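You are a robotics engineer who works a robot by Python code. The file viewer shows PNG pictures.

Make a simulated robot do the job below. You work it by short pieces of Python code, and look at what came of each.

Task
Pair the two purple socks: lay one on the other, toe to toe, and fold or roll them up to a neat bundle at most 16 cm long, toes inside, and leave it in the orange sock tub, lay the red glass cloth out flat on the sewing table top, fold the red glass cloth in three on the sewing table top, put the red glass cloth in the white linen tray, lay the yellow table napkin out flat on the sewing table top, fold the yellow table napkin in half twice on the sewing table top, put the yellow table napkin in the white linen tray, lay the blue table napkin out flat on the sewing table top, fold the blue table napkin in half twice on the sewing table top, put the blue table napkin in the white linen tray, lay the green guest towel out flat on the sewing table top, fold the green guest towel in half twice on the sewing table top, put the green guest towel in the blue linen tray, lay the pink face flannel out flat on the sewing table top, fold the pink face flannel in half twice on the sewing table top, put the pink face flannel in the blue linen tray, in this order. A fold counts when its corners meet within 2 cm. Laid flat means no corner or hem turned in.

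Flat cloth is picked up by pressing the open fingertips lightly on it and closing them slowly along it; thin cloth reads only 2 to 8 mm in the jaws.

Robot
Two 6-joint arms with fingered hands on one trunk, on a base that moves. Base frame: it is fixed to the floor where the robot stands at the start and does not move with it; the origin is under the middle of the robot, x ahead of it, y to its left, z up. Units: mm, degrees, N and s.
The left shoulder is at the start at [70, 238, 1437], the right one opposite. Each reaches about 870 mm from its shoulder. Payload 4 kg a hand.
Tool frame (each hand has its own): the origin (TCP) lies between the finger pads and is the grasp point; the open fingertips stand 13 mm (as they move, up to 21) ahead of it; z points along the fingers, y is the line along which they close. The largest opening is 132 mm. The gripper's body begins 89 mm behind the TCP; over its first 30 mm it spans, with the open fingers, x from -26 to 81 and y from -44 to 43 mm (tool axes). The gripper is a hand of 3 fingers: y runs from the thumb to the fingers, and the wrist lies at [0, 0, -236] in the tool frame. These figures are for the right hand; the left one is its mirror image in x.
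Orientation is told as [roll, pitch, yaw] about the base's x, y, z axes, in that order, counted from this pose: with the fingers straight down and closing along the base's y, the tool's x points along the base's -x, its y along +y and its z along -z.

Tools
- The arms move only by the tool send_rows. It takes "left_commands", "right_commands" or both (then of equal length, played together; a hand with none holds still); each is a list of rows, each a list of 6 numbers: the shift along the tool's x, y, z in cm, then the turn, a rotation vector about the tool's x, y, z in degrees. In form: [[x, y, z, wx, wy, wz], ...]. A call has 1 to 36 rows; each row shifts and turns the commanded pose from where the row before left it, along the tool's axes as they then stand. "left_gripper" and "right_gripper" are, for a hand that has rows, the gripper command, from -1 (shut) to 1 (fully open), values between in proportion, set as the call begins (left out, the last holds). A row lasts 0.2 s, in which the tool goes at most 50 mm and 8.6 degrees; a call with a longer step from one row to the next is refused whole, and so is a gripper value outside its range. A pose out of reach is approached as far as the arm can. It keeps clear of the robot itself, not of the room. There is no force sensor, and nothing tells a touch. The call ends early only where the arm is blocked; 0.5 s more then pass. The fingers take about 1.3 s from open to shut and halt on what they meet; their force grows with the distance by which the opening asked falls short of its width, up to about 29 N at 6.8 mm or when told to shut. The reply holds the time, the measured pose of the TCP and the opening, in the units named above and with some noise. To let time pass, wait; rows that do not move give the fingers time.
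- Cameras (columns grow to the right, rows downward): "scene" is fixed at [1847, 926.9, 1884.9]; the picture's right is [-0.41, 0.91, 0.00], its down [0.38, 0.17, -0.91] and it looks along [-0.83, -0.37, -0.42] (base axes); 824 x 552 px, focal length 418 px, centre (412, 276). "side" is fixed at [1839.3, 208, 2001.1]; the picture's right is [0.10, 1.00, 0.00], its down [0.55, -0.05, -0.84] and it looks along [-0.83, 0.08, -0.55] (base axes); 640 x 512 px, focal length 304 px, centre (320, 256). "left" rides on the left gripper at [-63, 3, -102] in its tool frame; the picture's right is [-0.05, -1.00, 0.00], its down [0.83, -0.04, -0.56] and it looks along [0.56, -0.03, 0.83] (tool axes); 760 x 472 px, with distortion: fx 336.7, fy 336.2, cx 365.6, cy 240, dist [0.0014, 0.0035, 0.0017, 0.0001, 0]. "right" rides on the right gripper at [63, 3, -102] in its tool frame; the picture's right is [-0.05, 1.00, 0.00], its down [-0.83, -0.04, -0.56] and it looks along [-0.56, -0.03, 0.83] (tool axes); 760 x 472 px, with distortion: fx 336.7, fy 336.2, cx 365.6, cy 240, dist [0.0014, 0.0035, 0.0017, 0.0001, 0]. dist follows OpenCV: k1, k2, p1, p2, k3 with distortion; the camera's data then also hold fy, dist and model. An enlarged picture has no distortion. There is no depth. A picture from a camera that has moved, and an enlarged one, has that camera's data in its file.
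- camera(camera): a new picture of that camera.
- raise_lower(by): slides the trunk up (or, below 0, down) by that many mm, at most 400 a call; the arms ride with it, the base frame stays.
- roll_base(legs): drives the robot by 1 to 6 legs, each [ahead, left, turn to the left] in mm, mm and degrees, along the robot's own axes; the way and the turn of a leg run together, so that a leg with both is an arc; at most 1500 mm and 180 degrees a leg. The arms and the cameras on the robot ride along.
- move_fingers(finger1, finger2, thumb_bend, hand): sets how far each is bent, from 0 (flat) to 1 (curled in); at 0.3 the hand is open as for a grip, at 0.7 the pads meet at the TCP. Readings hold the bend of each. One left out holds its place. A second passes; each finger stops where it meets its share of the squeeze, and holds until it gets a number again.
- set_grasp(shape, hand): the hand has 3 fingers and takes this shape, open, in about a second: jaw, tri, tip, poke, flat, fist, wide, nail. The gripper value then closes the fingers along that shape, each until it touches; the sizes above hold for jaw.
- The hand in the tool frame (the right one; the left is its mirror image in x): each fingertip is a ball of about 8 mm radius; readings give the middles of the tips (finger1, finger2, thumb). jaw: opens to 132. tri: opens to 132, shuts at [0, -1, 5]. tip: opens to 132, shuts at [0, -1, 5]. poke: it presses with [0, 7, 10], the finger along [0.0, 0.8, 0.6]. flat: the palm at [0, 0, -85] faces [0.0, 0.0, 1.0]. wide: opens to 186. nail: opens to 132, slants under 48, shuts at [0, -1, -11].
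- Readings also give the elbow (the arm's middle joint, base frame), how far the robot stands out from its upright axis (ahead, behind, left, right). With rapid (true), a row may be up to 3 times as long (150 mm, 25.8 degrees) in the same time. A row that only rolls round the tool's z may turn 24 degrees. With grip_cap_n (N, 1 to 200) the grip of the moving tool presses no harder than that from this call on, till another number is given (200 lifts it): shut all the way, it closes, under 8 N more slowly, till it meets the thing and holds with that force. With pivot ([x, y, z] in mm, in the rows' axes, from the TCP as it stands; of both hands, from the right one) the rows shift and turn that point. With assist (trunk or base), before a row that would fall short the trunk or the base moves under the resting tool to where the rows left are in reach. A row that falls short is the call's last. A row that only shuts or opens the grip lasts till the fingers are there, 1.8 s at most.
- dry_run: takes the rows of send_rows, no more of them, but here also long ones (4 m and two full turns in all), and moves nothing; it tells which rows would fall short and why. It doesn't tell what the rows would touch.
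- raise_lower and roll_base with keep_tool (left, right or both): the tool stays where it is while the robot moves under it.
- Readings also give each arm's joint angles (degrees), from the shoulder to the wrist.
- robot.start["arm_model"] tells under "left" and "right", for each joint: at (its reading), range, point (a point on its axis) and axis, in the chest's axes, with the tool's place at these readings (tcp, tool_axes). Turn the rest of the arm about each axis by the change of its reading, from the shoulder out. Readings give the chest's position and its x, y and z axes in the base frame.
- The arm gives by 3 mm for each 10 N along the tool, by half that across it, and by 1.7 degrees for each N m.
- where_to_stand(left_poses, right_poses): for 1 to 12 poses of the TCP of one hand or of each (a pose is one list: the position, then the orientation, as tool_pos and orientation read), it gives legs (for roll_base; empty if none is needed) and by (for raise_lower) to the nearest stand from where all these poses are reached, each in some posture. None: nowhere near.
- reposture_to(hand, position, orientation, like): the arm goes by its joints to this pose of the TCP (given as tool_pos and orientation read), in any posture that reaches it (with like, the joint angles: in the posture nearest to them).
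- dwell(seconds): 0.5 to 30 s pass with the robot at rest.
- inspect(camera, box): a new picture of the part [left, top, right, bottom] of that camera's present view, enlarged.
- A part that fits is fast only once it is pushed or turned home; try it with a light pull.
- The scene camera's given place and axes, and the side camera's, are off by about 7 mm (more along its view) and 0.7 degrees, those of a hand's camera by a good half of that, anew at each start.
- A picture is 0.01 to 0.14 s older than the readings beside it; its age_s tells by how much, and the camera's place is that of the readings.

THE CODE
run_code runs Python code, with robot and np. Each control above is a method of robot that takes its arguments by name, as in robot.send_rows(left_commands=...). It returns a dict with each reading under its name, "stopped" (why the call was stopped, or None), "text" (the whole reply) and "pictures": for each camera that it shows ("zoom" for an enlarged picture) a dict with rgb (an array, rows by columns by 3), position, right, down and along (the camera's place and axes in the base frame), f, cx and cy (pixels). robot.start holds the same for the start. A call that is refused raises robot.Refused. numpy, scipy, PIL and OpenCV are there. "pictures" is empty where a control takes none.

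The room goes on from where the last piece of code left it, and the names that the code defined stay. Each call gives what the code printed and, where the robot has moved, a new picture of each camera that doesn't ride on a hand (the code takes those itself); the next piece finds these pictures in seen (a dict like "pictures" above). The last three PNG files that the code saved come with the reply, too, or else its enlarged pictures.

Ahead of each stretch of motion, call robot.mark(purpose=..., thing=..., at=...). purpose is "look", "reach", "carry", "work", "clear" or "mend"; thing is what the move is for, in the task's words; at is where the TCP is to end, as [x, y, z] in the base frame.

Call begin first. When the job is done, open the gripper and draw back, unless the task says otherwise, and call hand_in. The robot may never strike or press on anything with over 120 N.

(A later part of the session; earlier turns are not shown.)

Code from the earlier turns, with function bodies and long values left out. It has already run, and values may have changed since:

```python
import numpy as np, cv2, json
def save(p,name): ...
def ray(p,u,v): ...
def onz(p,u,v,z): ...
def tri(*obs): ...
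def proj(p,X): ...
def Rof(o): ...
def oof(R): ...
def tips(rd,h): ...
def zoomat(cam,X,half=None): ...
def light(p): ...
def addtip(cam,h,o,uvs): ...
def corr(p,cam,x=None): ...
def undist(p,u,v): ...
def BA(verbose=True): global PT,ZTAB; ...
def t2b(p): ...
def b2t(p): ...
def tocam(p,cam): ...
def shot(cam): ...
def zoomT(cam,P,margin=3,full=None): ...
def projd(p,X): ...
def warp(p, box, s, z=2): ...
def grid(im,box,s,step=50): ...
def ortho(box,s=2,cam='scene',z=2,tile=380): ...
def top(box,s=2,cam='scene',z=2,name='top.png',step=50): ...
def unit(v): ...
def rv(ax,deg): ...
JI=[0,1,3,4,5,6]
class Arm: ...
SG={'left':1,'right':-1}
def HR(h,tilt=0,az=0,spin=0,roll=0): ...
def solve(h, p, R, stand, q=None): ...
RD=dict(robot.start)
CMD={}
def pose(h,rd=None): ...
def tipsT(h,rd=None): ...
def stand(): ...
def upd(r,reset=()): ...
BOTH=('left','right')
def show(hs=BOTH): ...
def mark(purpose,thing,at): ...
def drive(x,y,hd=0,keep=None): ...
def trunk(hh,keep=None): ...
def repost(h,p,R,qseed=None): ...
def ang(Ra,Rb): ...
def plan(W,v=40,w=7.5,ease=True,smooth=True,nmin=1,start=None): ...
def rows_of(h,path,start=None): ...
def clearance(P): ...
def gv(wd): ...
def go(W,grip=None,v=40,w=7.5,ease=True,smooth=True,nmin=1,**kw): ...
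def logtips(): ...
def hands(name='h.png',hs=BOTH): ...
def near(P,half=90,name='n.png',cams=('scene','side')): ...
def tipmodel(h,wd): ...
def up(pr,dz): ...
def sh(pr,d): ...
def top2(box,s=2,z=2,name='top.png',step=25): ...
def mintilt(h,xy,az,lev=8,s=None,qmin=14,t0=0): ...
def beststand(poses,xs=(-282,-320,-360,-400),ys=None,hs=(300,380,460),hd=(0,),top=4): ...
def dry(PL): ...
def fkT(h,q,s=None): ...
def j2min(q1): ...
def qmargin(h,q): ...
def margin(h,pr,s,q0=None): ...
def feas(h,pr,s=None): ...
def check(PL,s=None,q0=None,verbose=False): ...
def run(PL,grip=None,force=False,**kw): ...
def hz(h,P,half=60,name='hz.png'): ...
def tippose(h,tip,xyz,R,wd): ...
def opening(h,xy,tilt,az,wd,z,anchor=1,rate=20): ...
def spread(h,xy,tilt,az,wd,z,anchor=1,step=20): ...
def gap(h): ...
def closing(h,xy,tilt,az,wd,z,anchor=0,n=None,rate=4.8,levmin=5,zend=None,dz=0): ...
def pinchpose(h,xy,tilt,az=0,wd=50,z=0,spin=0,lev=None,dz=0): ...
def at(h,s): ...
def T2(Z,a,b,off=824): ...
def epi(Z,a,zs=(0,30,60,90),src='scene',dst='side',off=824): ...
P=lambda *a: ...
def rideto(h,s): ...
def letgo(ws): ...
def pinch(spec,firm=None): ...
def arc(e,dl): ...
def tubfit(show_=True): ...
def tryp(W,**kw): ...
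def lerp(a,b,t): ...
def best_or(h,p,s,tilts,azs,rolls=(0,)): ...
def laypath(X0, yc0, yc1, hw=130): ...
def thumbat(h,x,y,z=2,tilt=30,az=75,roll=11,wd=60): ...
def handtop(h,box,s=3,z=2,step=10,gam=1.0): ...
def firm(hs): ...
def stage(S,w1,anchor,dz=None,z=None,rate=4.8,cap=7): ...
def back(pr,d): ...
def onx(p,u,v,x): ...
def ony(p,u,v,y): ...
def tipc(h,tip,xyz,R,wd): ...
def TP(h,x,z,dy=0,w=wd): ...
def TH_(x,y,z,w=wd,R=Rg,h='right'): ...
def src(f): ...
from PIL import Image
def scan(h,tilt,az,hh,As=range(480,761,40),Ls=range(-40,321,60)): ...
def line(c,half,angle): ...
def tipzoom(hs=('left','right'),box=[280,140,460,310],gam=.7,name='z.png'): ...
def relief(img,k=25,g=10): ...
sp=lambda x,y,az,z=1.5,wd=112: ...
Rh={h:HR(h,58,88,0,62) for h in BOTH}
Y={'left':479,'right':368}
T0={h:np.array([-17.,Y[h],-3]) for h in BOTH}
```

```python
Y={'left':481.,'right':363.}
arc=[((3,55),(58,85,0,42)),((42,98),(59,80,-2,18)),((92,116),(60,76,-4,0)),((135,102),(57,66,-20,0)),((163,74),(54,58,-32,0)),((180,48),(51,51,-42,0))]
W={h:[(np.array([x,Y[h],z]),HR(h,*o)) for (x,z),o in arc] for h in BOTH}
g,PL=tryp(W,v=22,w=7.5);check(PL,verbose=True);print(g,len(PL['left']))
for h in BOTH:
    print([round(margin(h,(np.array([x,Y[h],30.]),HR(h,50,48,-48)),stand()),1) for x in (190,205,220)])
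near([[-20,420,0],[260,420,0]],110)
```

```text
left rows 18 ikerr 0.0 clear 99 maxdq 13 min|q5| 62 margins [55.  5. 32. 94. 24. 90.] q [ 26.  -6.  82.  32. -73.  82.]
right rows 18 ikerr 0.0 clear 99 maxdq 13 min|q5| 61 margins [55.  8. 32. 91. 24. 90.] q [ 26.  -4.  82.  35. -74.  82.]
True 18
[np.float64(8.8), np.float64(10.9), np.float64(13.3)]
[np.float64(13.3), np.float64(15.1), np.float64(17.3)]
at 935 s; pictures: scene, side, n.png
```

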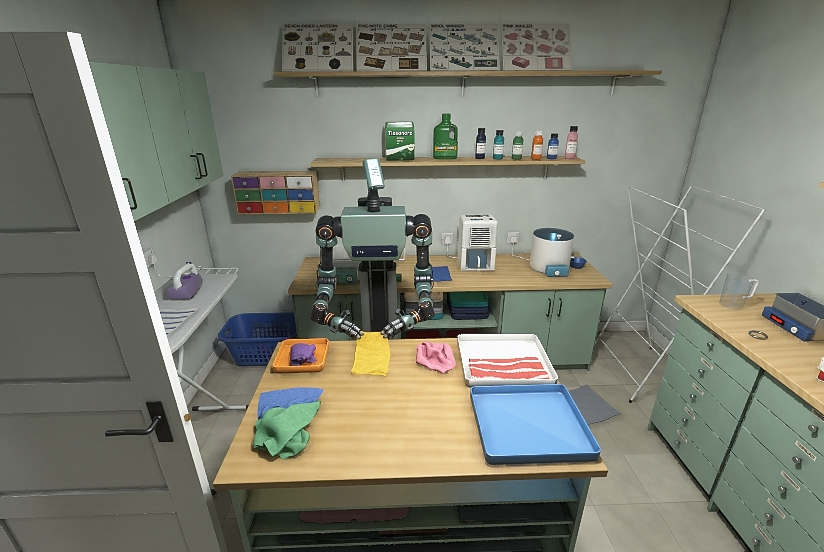

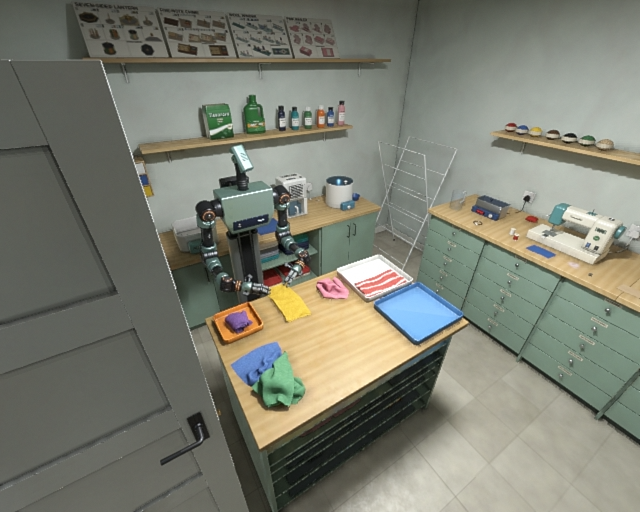

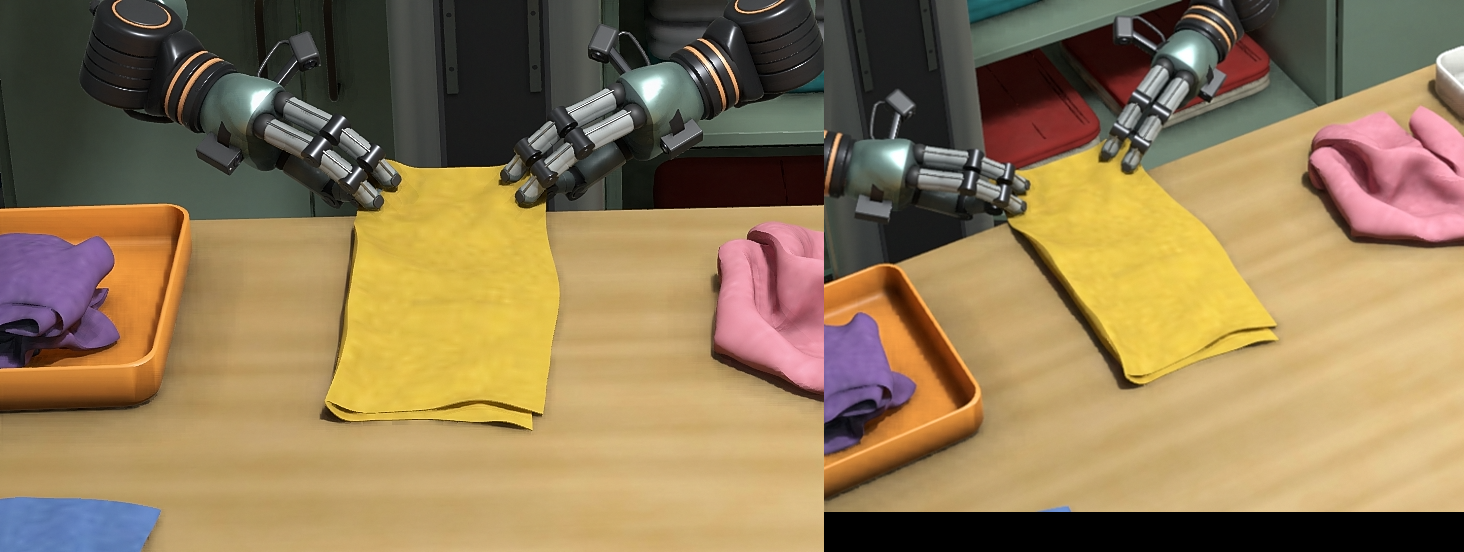

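```python
mark('work','yellow table napkin',[180,422,48])
run(PL);show(BOTH);print({h:gap(h) for h in BOTH})
Z=near([[60,420,0],[260,420,60]],90)
top2((-20,340,280,580),2.4,0,'a.png');hands('h.png',BOTH)
```

```text
left tcp [178.8 474.5  48.7] err [-1.2 -6.5  0.7] ang 0.5 w 0.0 tipz [41.8 28.1 41. ] q [ 25.  -7.  83.  32. -74.  82.]
right tcp [179.9 366.1  47.3] err [-0.1  3.1 -0.7] ang 0.7 w 0.2 tipz [39.6 24.9 39.4] q [ 25.  -4.  83.  35. -74.  82.]
stand [-475.9  431.4    0.   403.2] t 939.5
{'left': array([8.9, 8.5]), 'right': array([12.6, 14.7])}
at 939 s; pictures: scene, side, n.png, a.png, h.png
```

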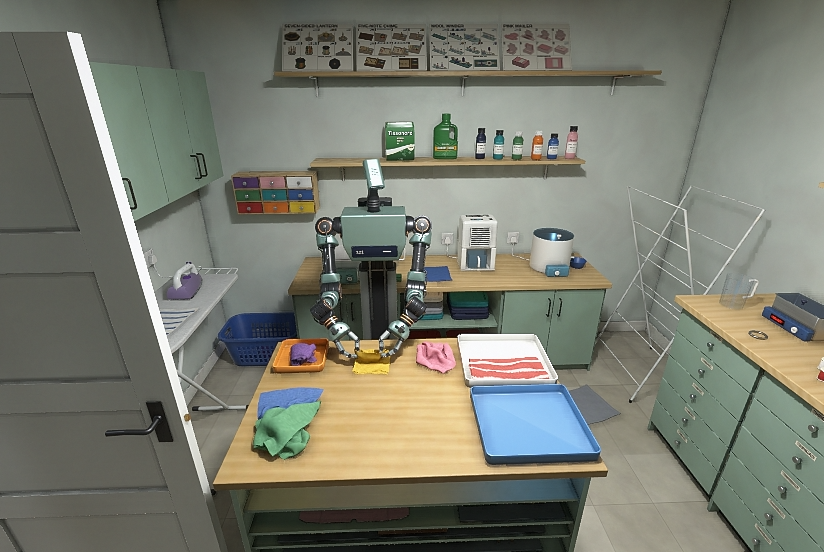

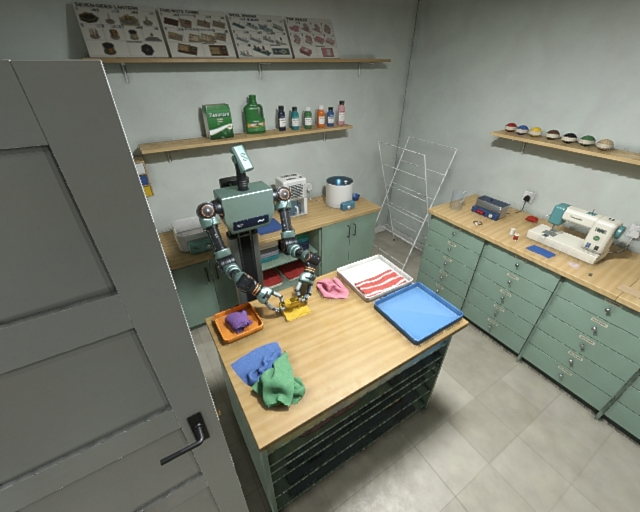

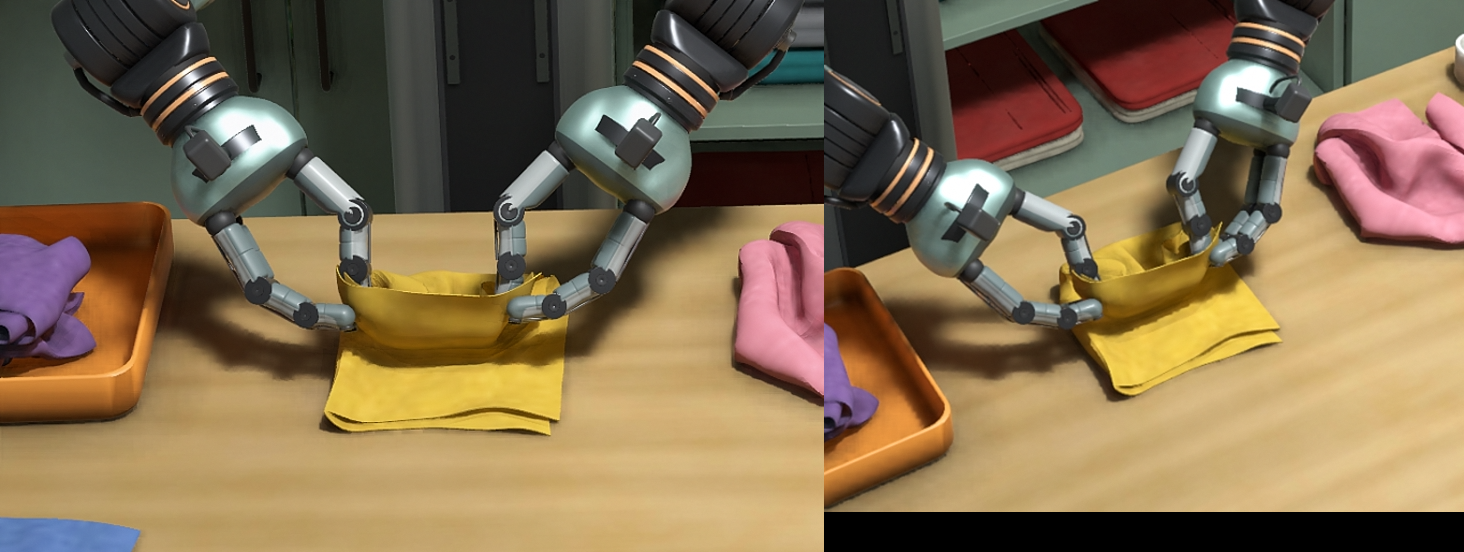

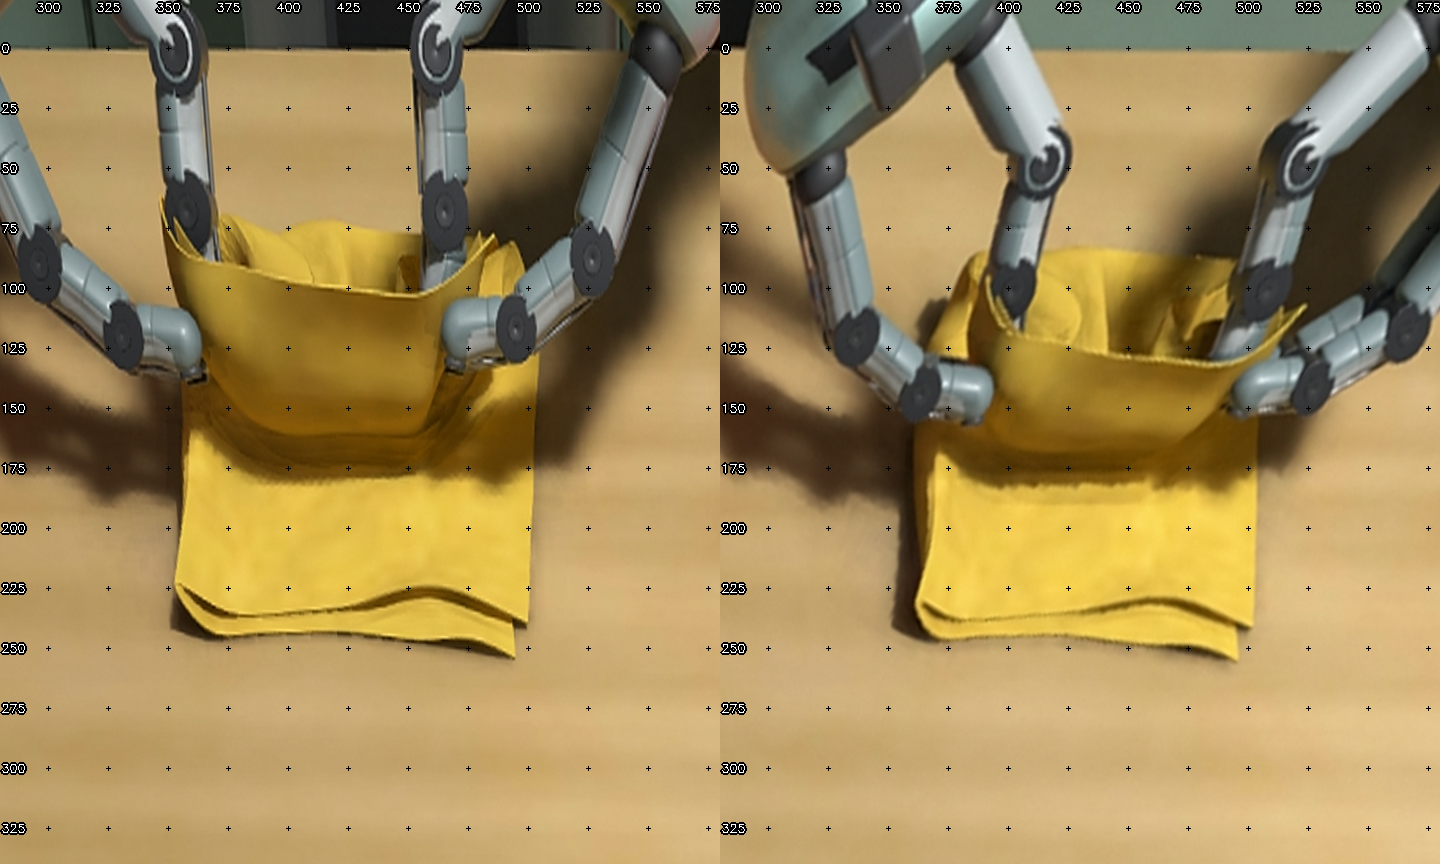

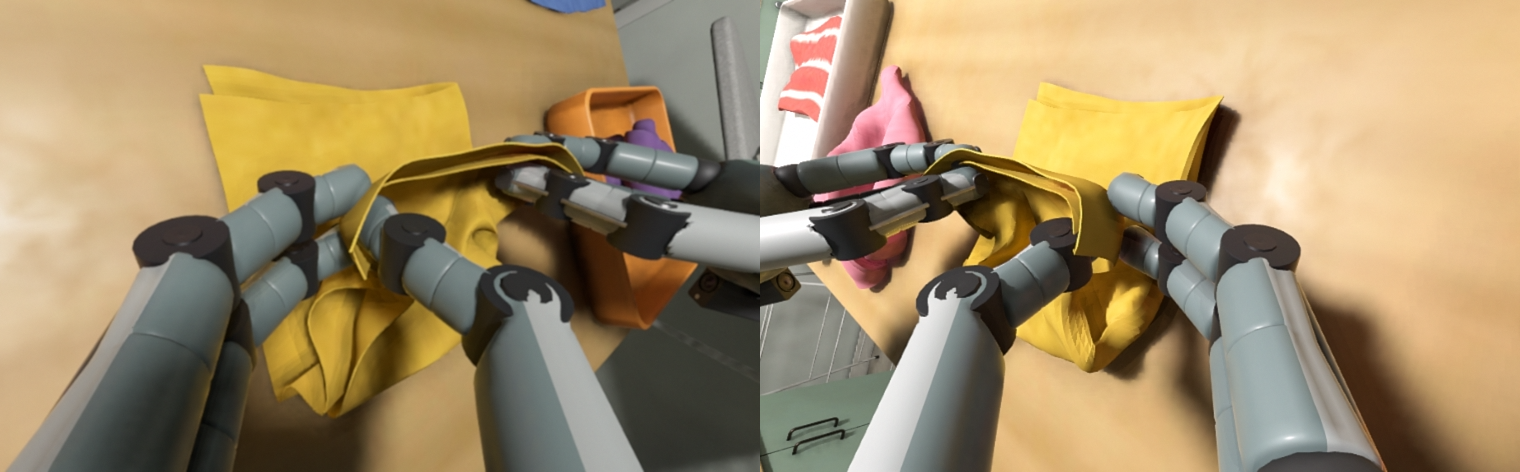

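```python
h='right'
R=HR(h,51,51,-42);print(R.round(2))
res=[]
for tilt in range(40,85,5):
  for az in range(45,95,5):
    for spin in range(-80,-25,5):
        R=HR(h,tilt,az,spin)
        p=np.array([200,368,32.])
        m=margin(h,(p,R),stand(),np.array(RD[h+'_joint angles'])[JI])
        if m>3:
            n=R[:,1]
            # lowest points of finger links (approx): knuckles at y=+46,z=-30..-90
            pts=np.array([[12,8,5],[-12,8,5],[12,30,-15],[-12,30,-15],[-12,48,-60],[12,48,-60],[-26,44,-95],[0,0,-236]])
            zz=(p+pts@R.T)[:,2]
            res.append((round(n[2],2),round(n[1],2),round(n[0],2),tilt,az,spin,round(m,1),zz.round().tolist()))
res.sort(key=lambda r:r[0]+abs(r[1]))
for r in res[:25]: print(r)
```

```text
[[ 0.8  0.3  0.5]
 [-0.1 -0.8  0.6]
 [ 0.6 -0.5 -0.6]]
(np.float64(-0.95), np.float64(-0.29), np.float64(0.1), 75, 75, -80, np.float64(9.3), [25.0, 21.0, 9.0, 5.0, -0.0, 4.0, 10.0, 93.0])
(np.float64(-0.95), np.float64(-0.3), np.float64(-0.06), 75, 45, -80, np.float64(9.4), [25.0, 21.0, 9.0, 5.0, -0.0, 4.0, 10.0, 93.0])
(np.float64(-0.95), np.float64(-0.3), np.float64(0.05), 75, 65, -80, np.float64(9.4), [25.0, 21.0, 9.0, 5.0, -0.0, 4.0, 10.0, 93.0])
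(np.float64(-0.95), np.float64(-0.3), np.float64(0.08), 75, 70, -80, np.float64(9.3), [25.0, 21.0, 9.0, 5.0, -0.0, 4.0, 10.0, 93.0])
(np.float64(-0.95), np.float64(-0.31), np.float64(-0.03), 75, 50, -80, np.float64(9.4), [25.0, 21.0, 9.0, 5.0, -0.0, 4.0, 10.0, 93.0])
(np.float64(-0.95), np.float64(-0.31), np.float64(-0.0), 75, 55, -80, np.float64(9.4), [25.0, 21.0, 9.0, 5.0, -0.0, 4.0, 10.0, 93.0])
(np.float64(-0.95), np.float64(-0.31), np.float64(0.02), 75, 60, -80, np.float64(9.4), [25.0, 21.0, 9.0, 5.0, -0.0, 4.0, 10.0, 93.0])
(np.float64(-0.93), np.float64(-0.31), np.float64(0.19), 75, 75, -75, np.float64(9.3), [26.0, 20.0, 11.0, 5.0, -0.0, 6.0, 9.0, 93.0])
(np.float64(-0.93), np.float64(-0.32), np.float64(0.16), 75, 70, -75, np.float64(9.4), [26.0, 20.0, 11.0, 5.0, -0.0, 6.0, 9.0, 93.0])
(np.float64(-0.93), np.float64(-0.34), np.float64(0.13), 75, 65, -75, np.float64(9.4), [26.0, 20.0, 11.0, 5.0, -0.0, 6.0, 9.0, 93.0])
(np.float64(-0.91), np.float64(-0.32), np.float64(0.27), 75, 75, -70, np.float64(9.3), [27.0, 19.0, 13.0, 5.0, -0.0, 8.0, 8.0, 93.0])
(np.float64(-0.93), np.float64(-0.35), np.float64(0.07), 75, 55, -75, np.float64(9.4), [26.0, 20.0, 11.0, 5.0, -0.0, 6.0, 9.0, 93.0])
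(np.float64(-0.93), np.float64(-0.35), np.float64(0.1), 75, 60, -75, np.float64(9.4), [26.0, 20.0, 11.0, 5.0, -0.0, 6.0, 9.0, 93.0])
(np.float64(-0.93), np.float64(-0.36), np.float64(-0.12), 70, 45, -80, np.float64(15.7), [25.0, 21.0, 11.0, 7.0, 6.0, 10.0, 20.0, 113.0])
(np.float64(-0.93), np.float64(-0.36), np.float64(0.01), 75, 45, -75, np.float64(9.4), [26.0, 20.0, 11.0, 5.0, -0.0, 6.0, 9.0, 93.0])
(np.float64(-0.93), np.float64(-0.36), np.float64(0.04), 75, 50, -75, np.float64(9.4), [26.0, 20.0, 11.0, 5.0, -0.0, 6.0, 9.0, 93.0])
(np.float64(-0.93), np.float64(-0.37), np.float64(-0.08), 70, 50, -80, np.float64(15.9), [25.0, 21.0, 11.0, 7.0, 6.0, 10.0, 20.0, 113.0])
(np.float64(-0.93), np.float64(-0.37), np.float64(0.08), 70, 75, -80, np.float64(14.7), [25.0, 21.0, 11.0, 7.0, 6.0, 10.0, 20.0, 113.0])
(np.float64(-0.91), np.float64(-0.35), np.float64(0.24), 75, 70, -70, np.float64(9.4), [27.0, 19.0, 13.0, 5.0, -0.0, 8.0, 8.0, 93.0])
(np.float64(-0.93), np.float64(-0.38), np.float64(-0.05), 70, 55, -80, np.float64(15.9), [25.0, 21.0, 11.0, 7.0, 6.0, 10.0, 20.0, 113.0])
(np.float64(-0.93), np.float64(-0.38), np.float64(-0.02), 70, 60, -80, np.float64(15.9), [25.0, 21.0, 11.0, 7.0, 6.0, 10.0, 20.0, 113.0])
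(np.float64(-0.93), np.float64(-0.38), np.float64(0.02), 70, 65, -80, np.float64(15.9), [25.0, 21.0, 11.0, 7.0, 6.0, 10.0, 20.0, 113.0])
(np.float64(-0.93), np.float64(-0.38), np.float64(0.05), 70, 70, -80, np.float64(15.9), [25.0, 21.0, 11.0, 7.0, 6.0, 10.0, 20.0, 113.0])
(np.float64(-0.91), np.float64(-0.36), np.float64(0.21), 75, 65, -70, np.float64(9.4), [27.0, 19.0, 13.0, 5.0, -0.0, 8.0, 8.0, 93.0])
(np.float64(-0.88), np.float64(-0.34), np.float64(0.35), 75, 75, -65, np.float64(9.3), [29.0, 19.0, 15.0, 5.0, 1.0, 10.0, 7.0, 93.0])
at 939 s; pictures: none, as the robot has not moved
```

```python
Y={'left':481.,'right':369.}
W={h:[(np.array([193,Y[h],42.]),HR(h,56,68,-46)),(np.array([205,Y[h],33.]),HR(h,60,82,-50))] for h in BOTH}
g,PL=tryp(W,v=14,w=6);check(PL,verbose=True)
R=HR('right',60,82,-50);print(R.round(2))
pts=np.array([[12,8,5],[-12,8,5],[12,30,-15],[-12,30,-15],[-12,48,-60],[12,48,-60],[-26,44,-95],[0,0,-236]]);print((np.array([205,369,33])+pts@R.T).round())
if g:
    mark('work','yellow table napkin',[205,425,33]);run(PL);show(BOTH);print({h:gap(h) for h in BOTH})
    Z=near([[60,420,0],[260,420,60]],90)
    top2((-20,340,280,580),2.4,0,'a.png');hands('h.png',BOTH)
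```

```text
left rows 6 ikerr 0.0 clear 96 maxdq 20 min|q5| 74 margins [ 93.   7.   4. 101.  37.  93.] q [ 59.   1.  14.  63. -76.  39.]
right rows 6 ikerr 0.0 clear 96 maxdq 20 min|q5| 74 margins [ 93.   9.   4. 101.  36.  93.] q [ 60.   2.  14.  63. -77.  38.]
[[ 0.8  0.6  0.1]
 [ 0.2 -0.5  0.9]
 [ 0.6 -0.7 -0.5]]
[[220. 372.  32.]
 [201. 367.  19.]
 [230. 345.  27.]
 [211. 340.  14.]
 [216. 293.  24.]
 [235. 298.  38.]
 [198. 261.  37.]
 [177. 167. 151.]]
left tcp [203.3 476.3  34.1] err [-1.7 -4.7  1.1] ang 0.1 w 0.0 tipz [27.  12.7 27.4] q [ 53.   1.  28.  62. -79.  45.]
right tcp [207.1 370.5  32.2] err [ 2.1  1.5 -0.8] ang 0.1 w 0.2 tipz [24.2  9.8 25.4] q [ 57.   2.  21.  63. -79.  41.]
stand [-474.5  431.1    0.   402.6] t 942.0
{'left': array([ 8.9, 10.3]), 'right': array([11.3, 13.4])}
at 942 s; pictures: scene, side, n.png, a.png, h.png
```

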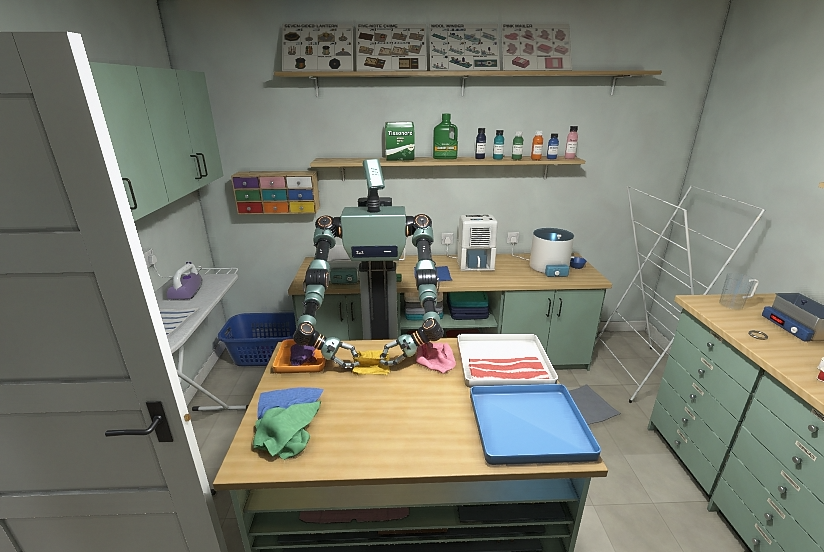

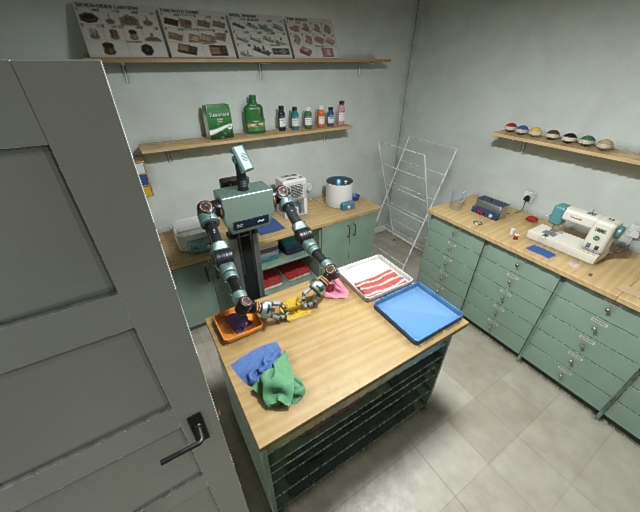

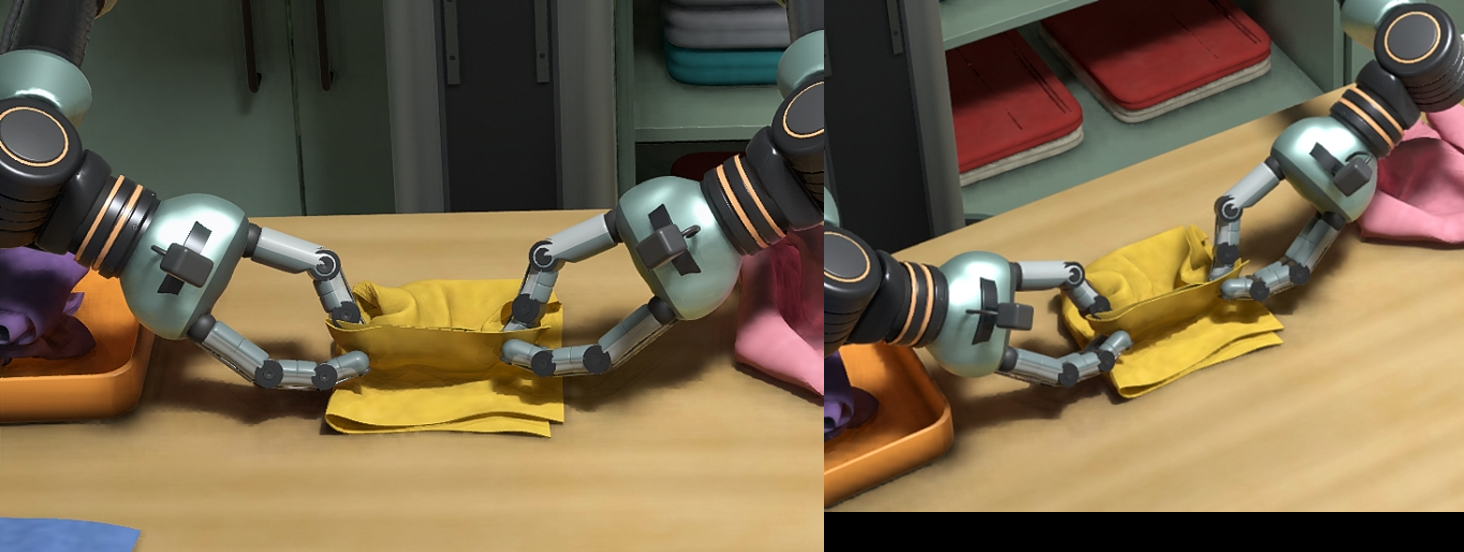

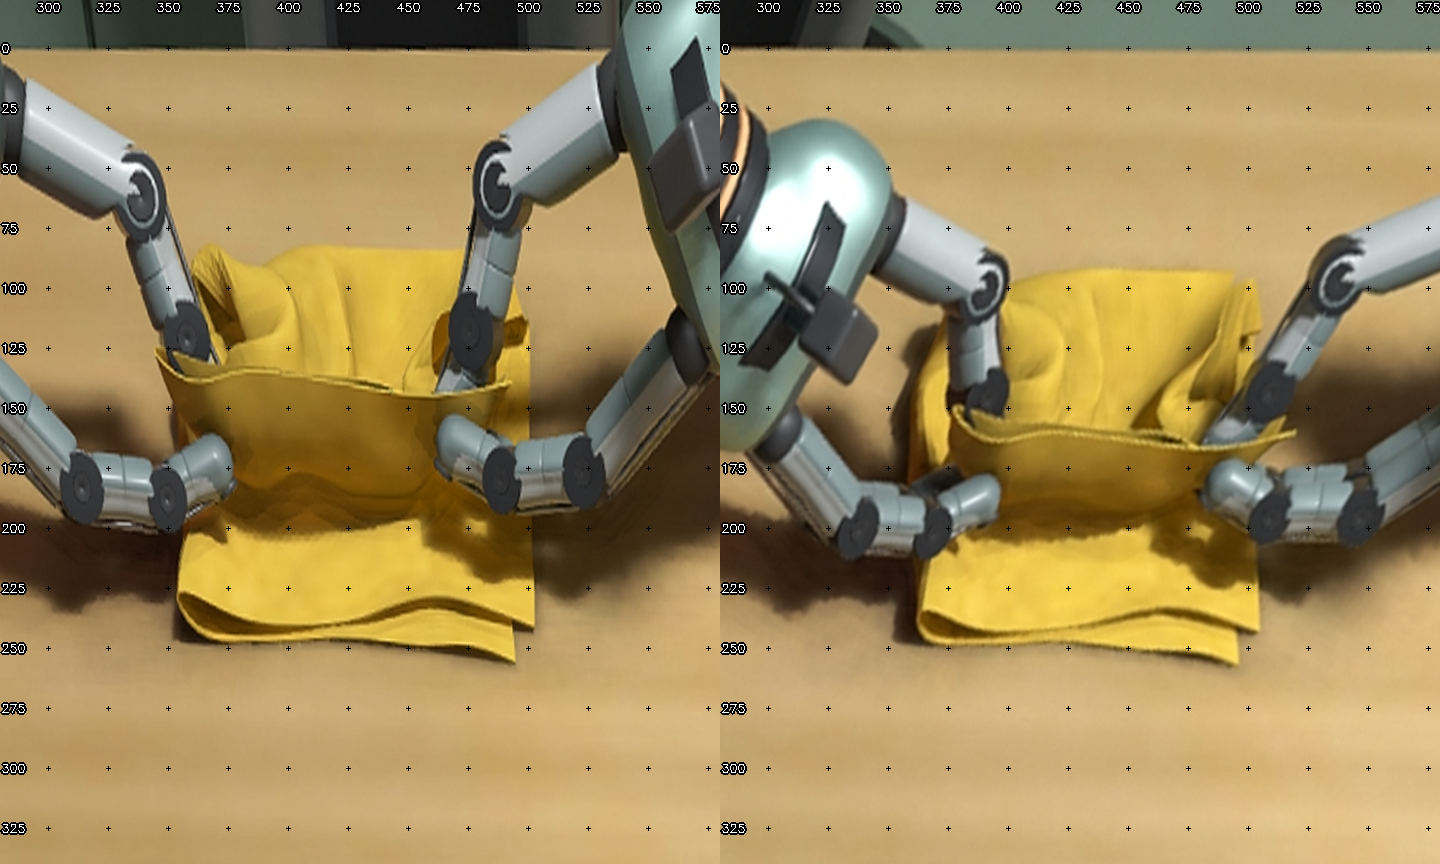

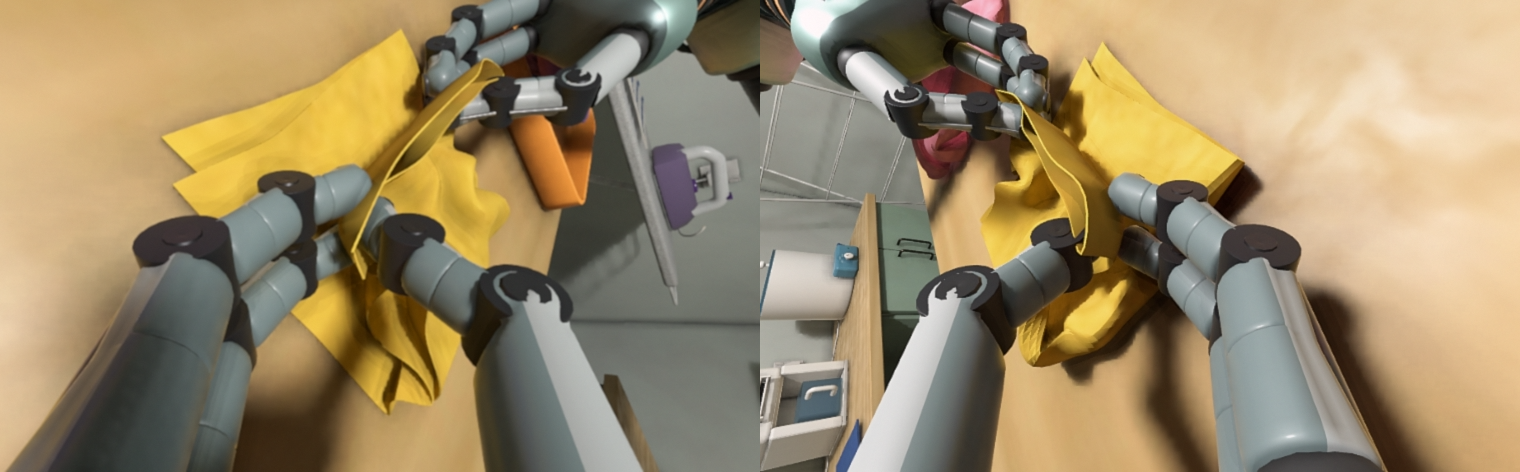

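```python
r1=robot.inspect(camera='left',box=[250,100,560,430]);r2=robot.inspect(camera='right',box=[180,100,490,430])
a=r1['pictures']['zoom']['rgb'];b=r2['pictures']['zoom']['rgb']
Image.fromarray(np.hstack([a,b])).resize((1400,int(1400*a.shape[0]/(a.shape[1]+b.shape[1])))).save('h.png')
Z=near([[100,360,0],[240,490,40]],25)
```

```text
at 942 s; pictures: h.png, n.png
```

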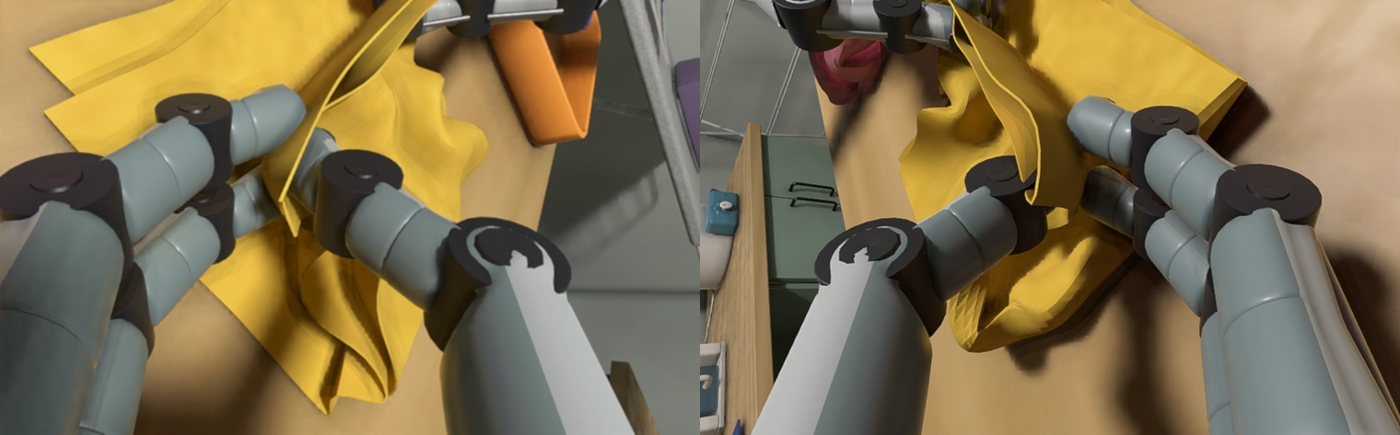

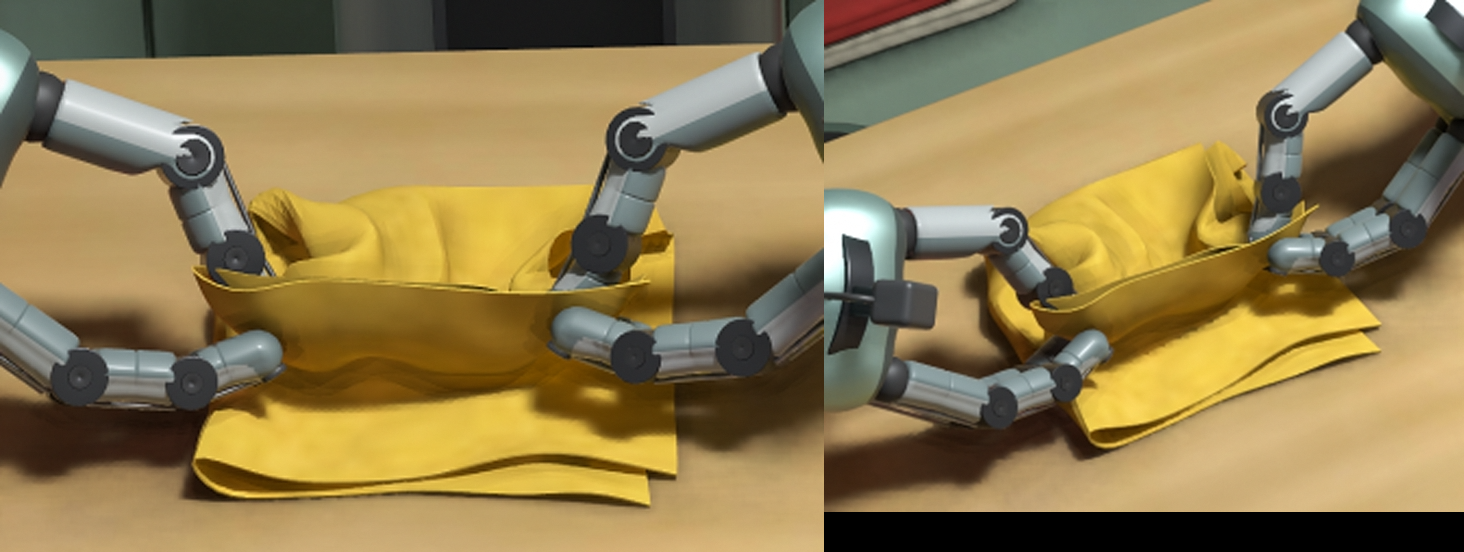

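```python
R=HR('right',58,78,-70);print(R.round(2));print((np.array([215,369,38])+pts@R.T).round())
Y={'left':481.,'right':369.}
W={h:[(np.array([215,Y[h],38.]),HR(h,58,78,-70))] for h in BOTH}
g,PL=tryp(W,v=10,w=6);check(PL,verbose=True)
if g:
    mark('work','yellow table napkin',[215,425,38]);run(PL);show(BOTH);print({h:gap(h) for h in BOTH})
    Z=near([[100,360,0],[250,490,40]],35)
    top2((20,320,280,580),2.4,0,'a.png');hands('h.png',BOTH)
```

```text
[[ 1.   0.2  0.2]
 [-0.  -0.6  0.8]
 [ 0.3 -0.8 -0.5]]
[[229. 368.  32.]
 [206. 369.  25.]
 [231. 340.  26.]
 [208. 340.  19.]
 [204. 293.  28.]
 [227. 292.  35.]
 [184. 266.  46.]
 [173. 173. 163.]]
left rows 5 ikerr 0.0 clear 97 maxdq 7 min|q5| 77 margins [114.  20.  12. 102.  37. 102.] q [ 52.   1.  31.  59. -77.  70.]
right rows 5 ikerr 0.0 clear 98 maxdq 7 min|q5| 78 margins [114.  21.  12. 101.  37. 102.] q [ 52.   2.  31.  60. -78.  70.]
left tcp [213.2 476.9  39.8] err [-1.8 -4.1  1.8] ang 0.4 w 0.0 tipz [28.8 20.5 33.5] q [ 51.   1.  34.  59. -78.  72.]
right tcp [216. 370.  38.] err [1. 1. 0.] ang 0.3 w 0.2 tipz [26.  17.5 31.7] q [ 52.   2.  32.  60. -78.  70.]
stand [-474.3  431.     0.   402.6] t 943.4
{'left': array([8.9, 9.8]), 'right': array([11.3, 13.4])}
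at 943 s; pictures: scene, side, n.png, a.png, h.png
```

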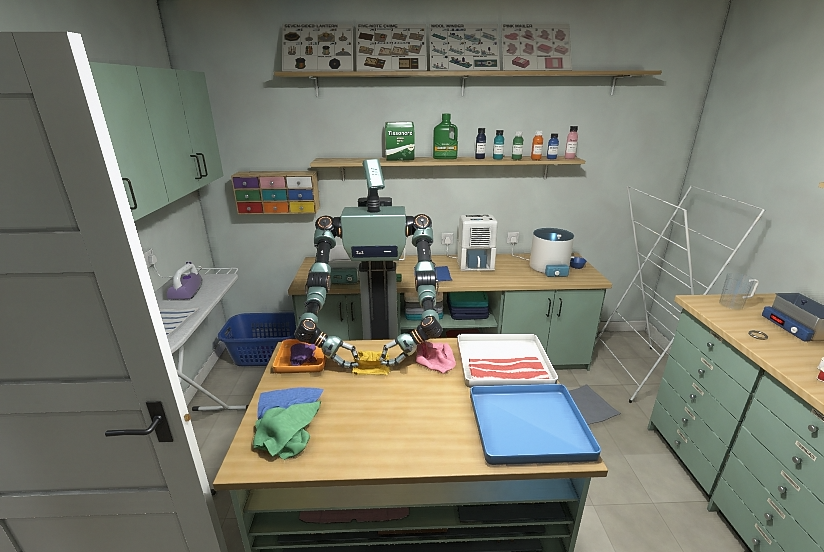

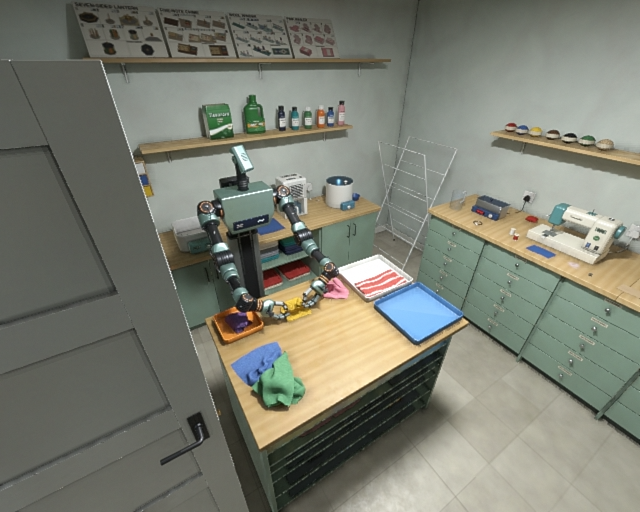

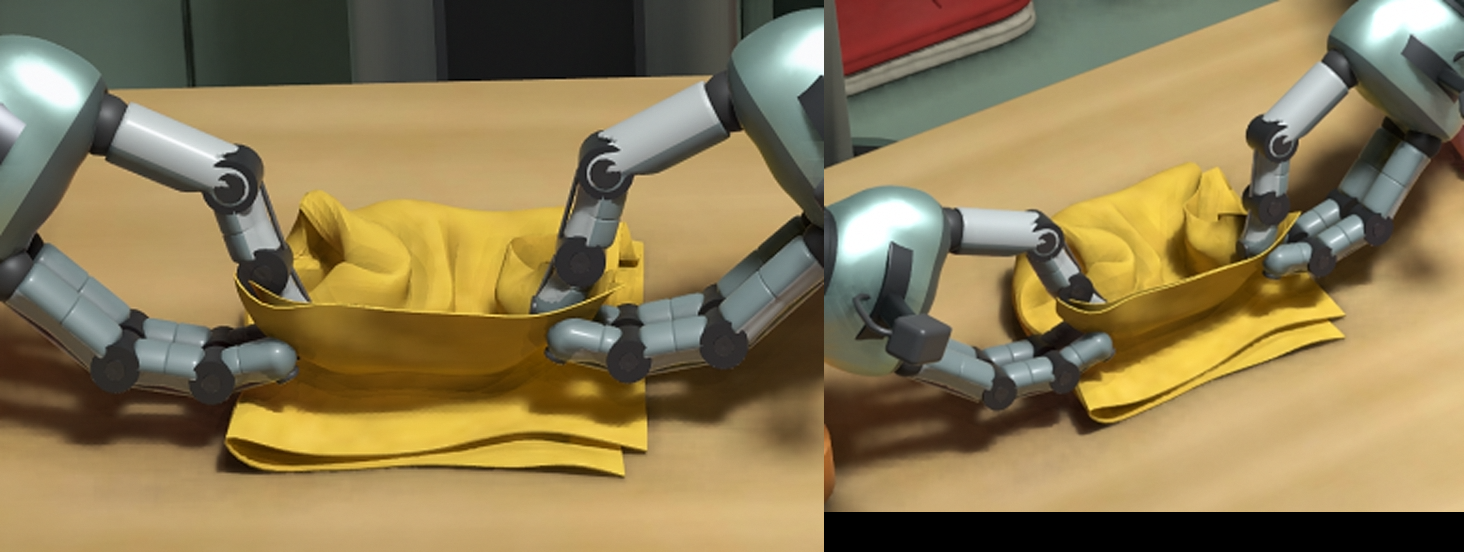

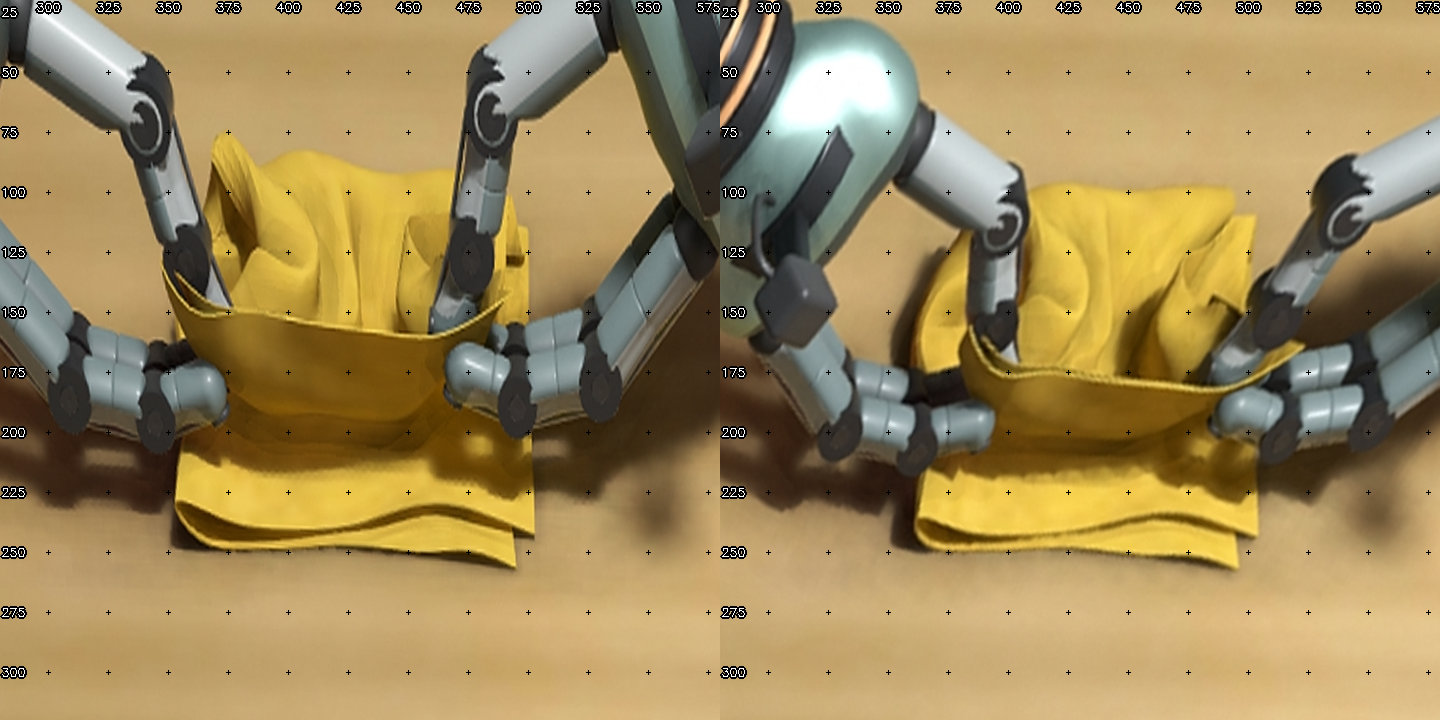

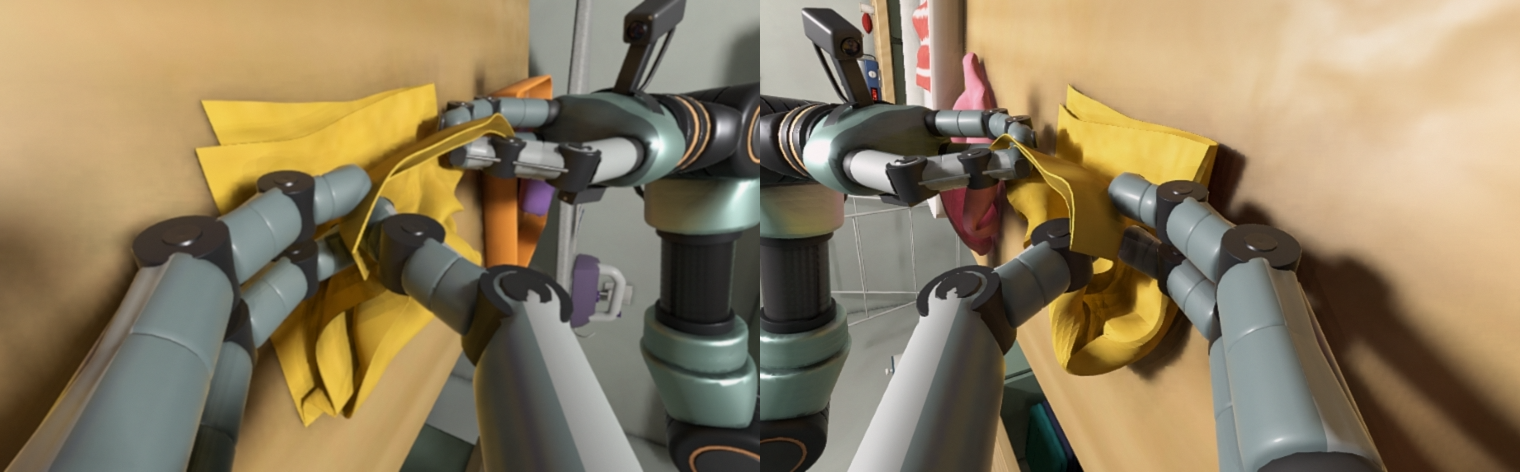

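```python
PL={}
for h in BOTH:
    p,R=CMD[h];PL[h]=[(p-R[:,1]*d+np.array([0,SG[h]*o,0]),R) for d,o in((1,0),(6,2),(13,5),(17,8))]
print(SG,PL['left'][-1][0],PL['right'][-1][0])
mark('clear','yellow table napkin',[212,425,52]);run(PL,grip={h:38 for h in BOTH});show(BOTH)
Z=near([[100,360,0],[250,490,40]],35)
top2((20,320,280,580),2.4,0,'a.png');hands('h.png',BOTH)
```

```text
{'left': 1, 'right': -1} [211.1 479.5  51.5] [211.1 370.5  51.5]
left tcp [210.5 475.8  52.8] err [-0.6 -3.7  1.3] ang 0.4 w 40.4 tipz [24.4 16.8 65.5] q [ 48.   0.  41.  58. -80.  75.]
right tcp [210.3 370.8  51.7] err [-0.8  0.3  0.2] ang 0.2 w 38.8 tipz [23.6 16.4 63.5] q [ 49.   2.  40.  59. -81.  75.]
stand [-474.4  431.     0.   402.6] t 945.4
at 945 s; pictures: scene, side, n.png, a.png, h.png
```

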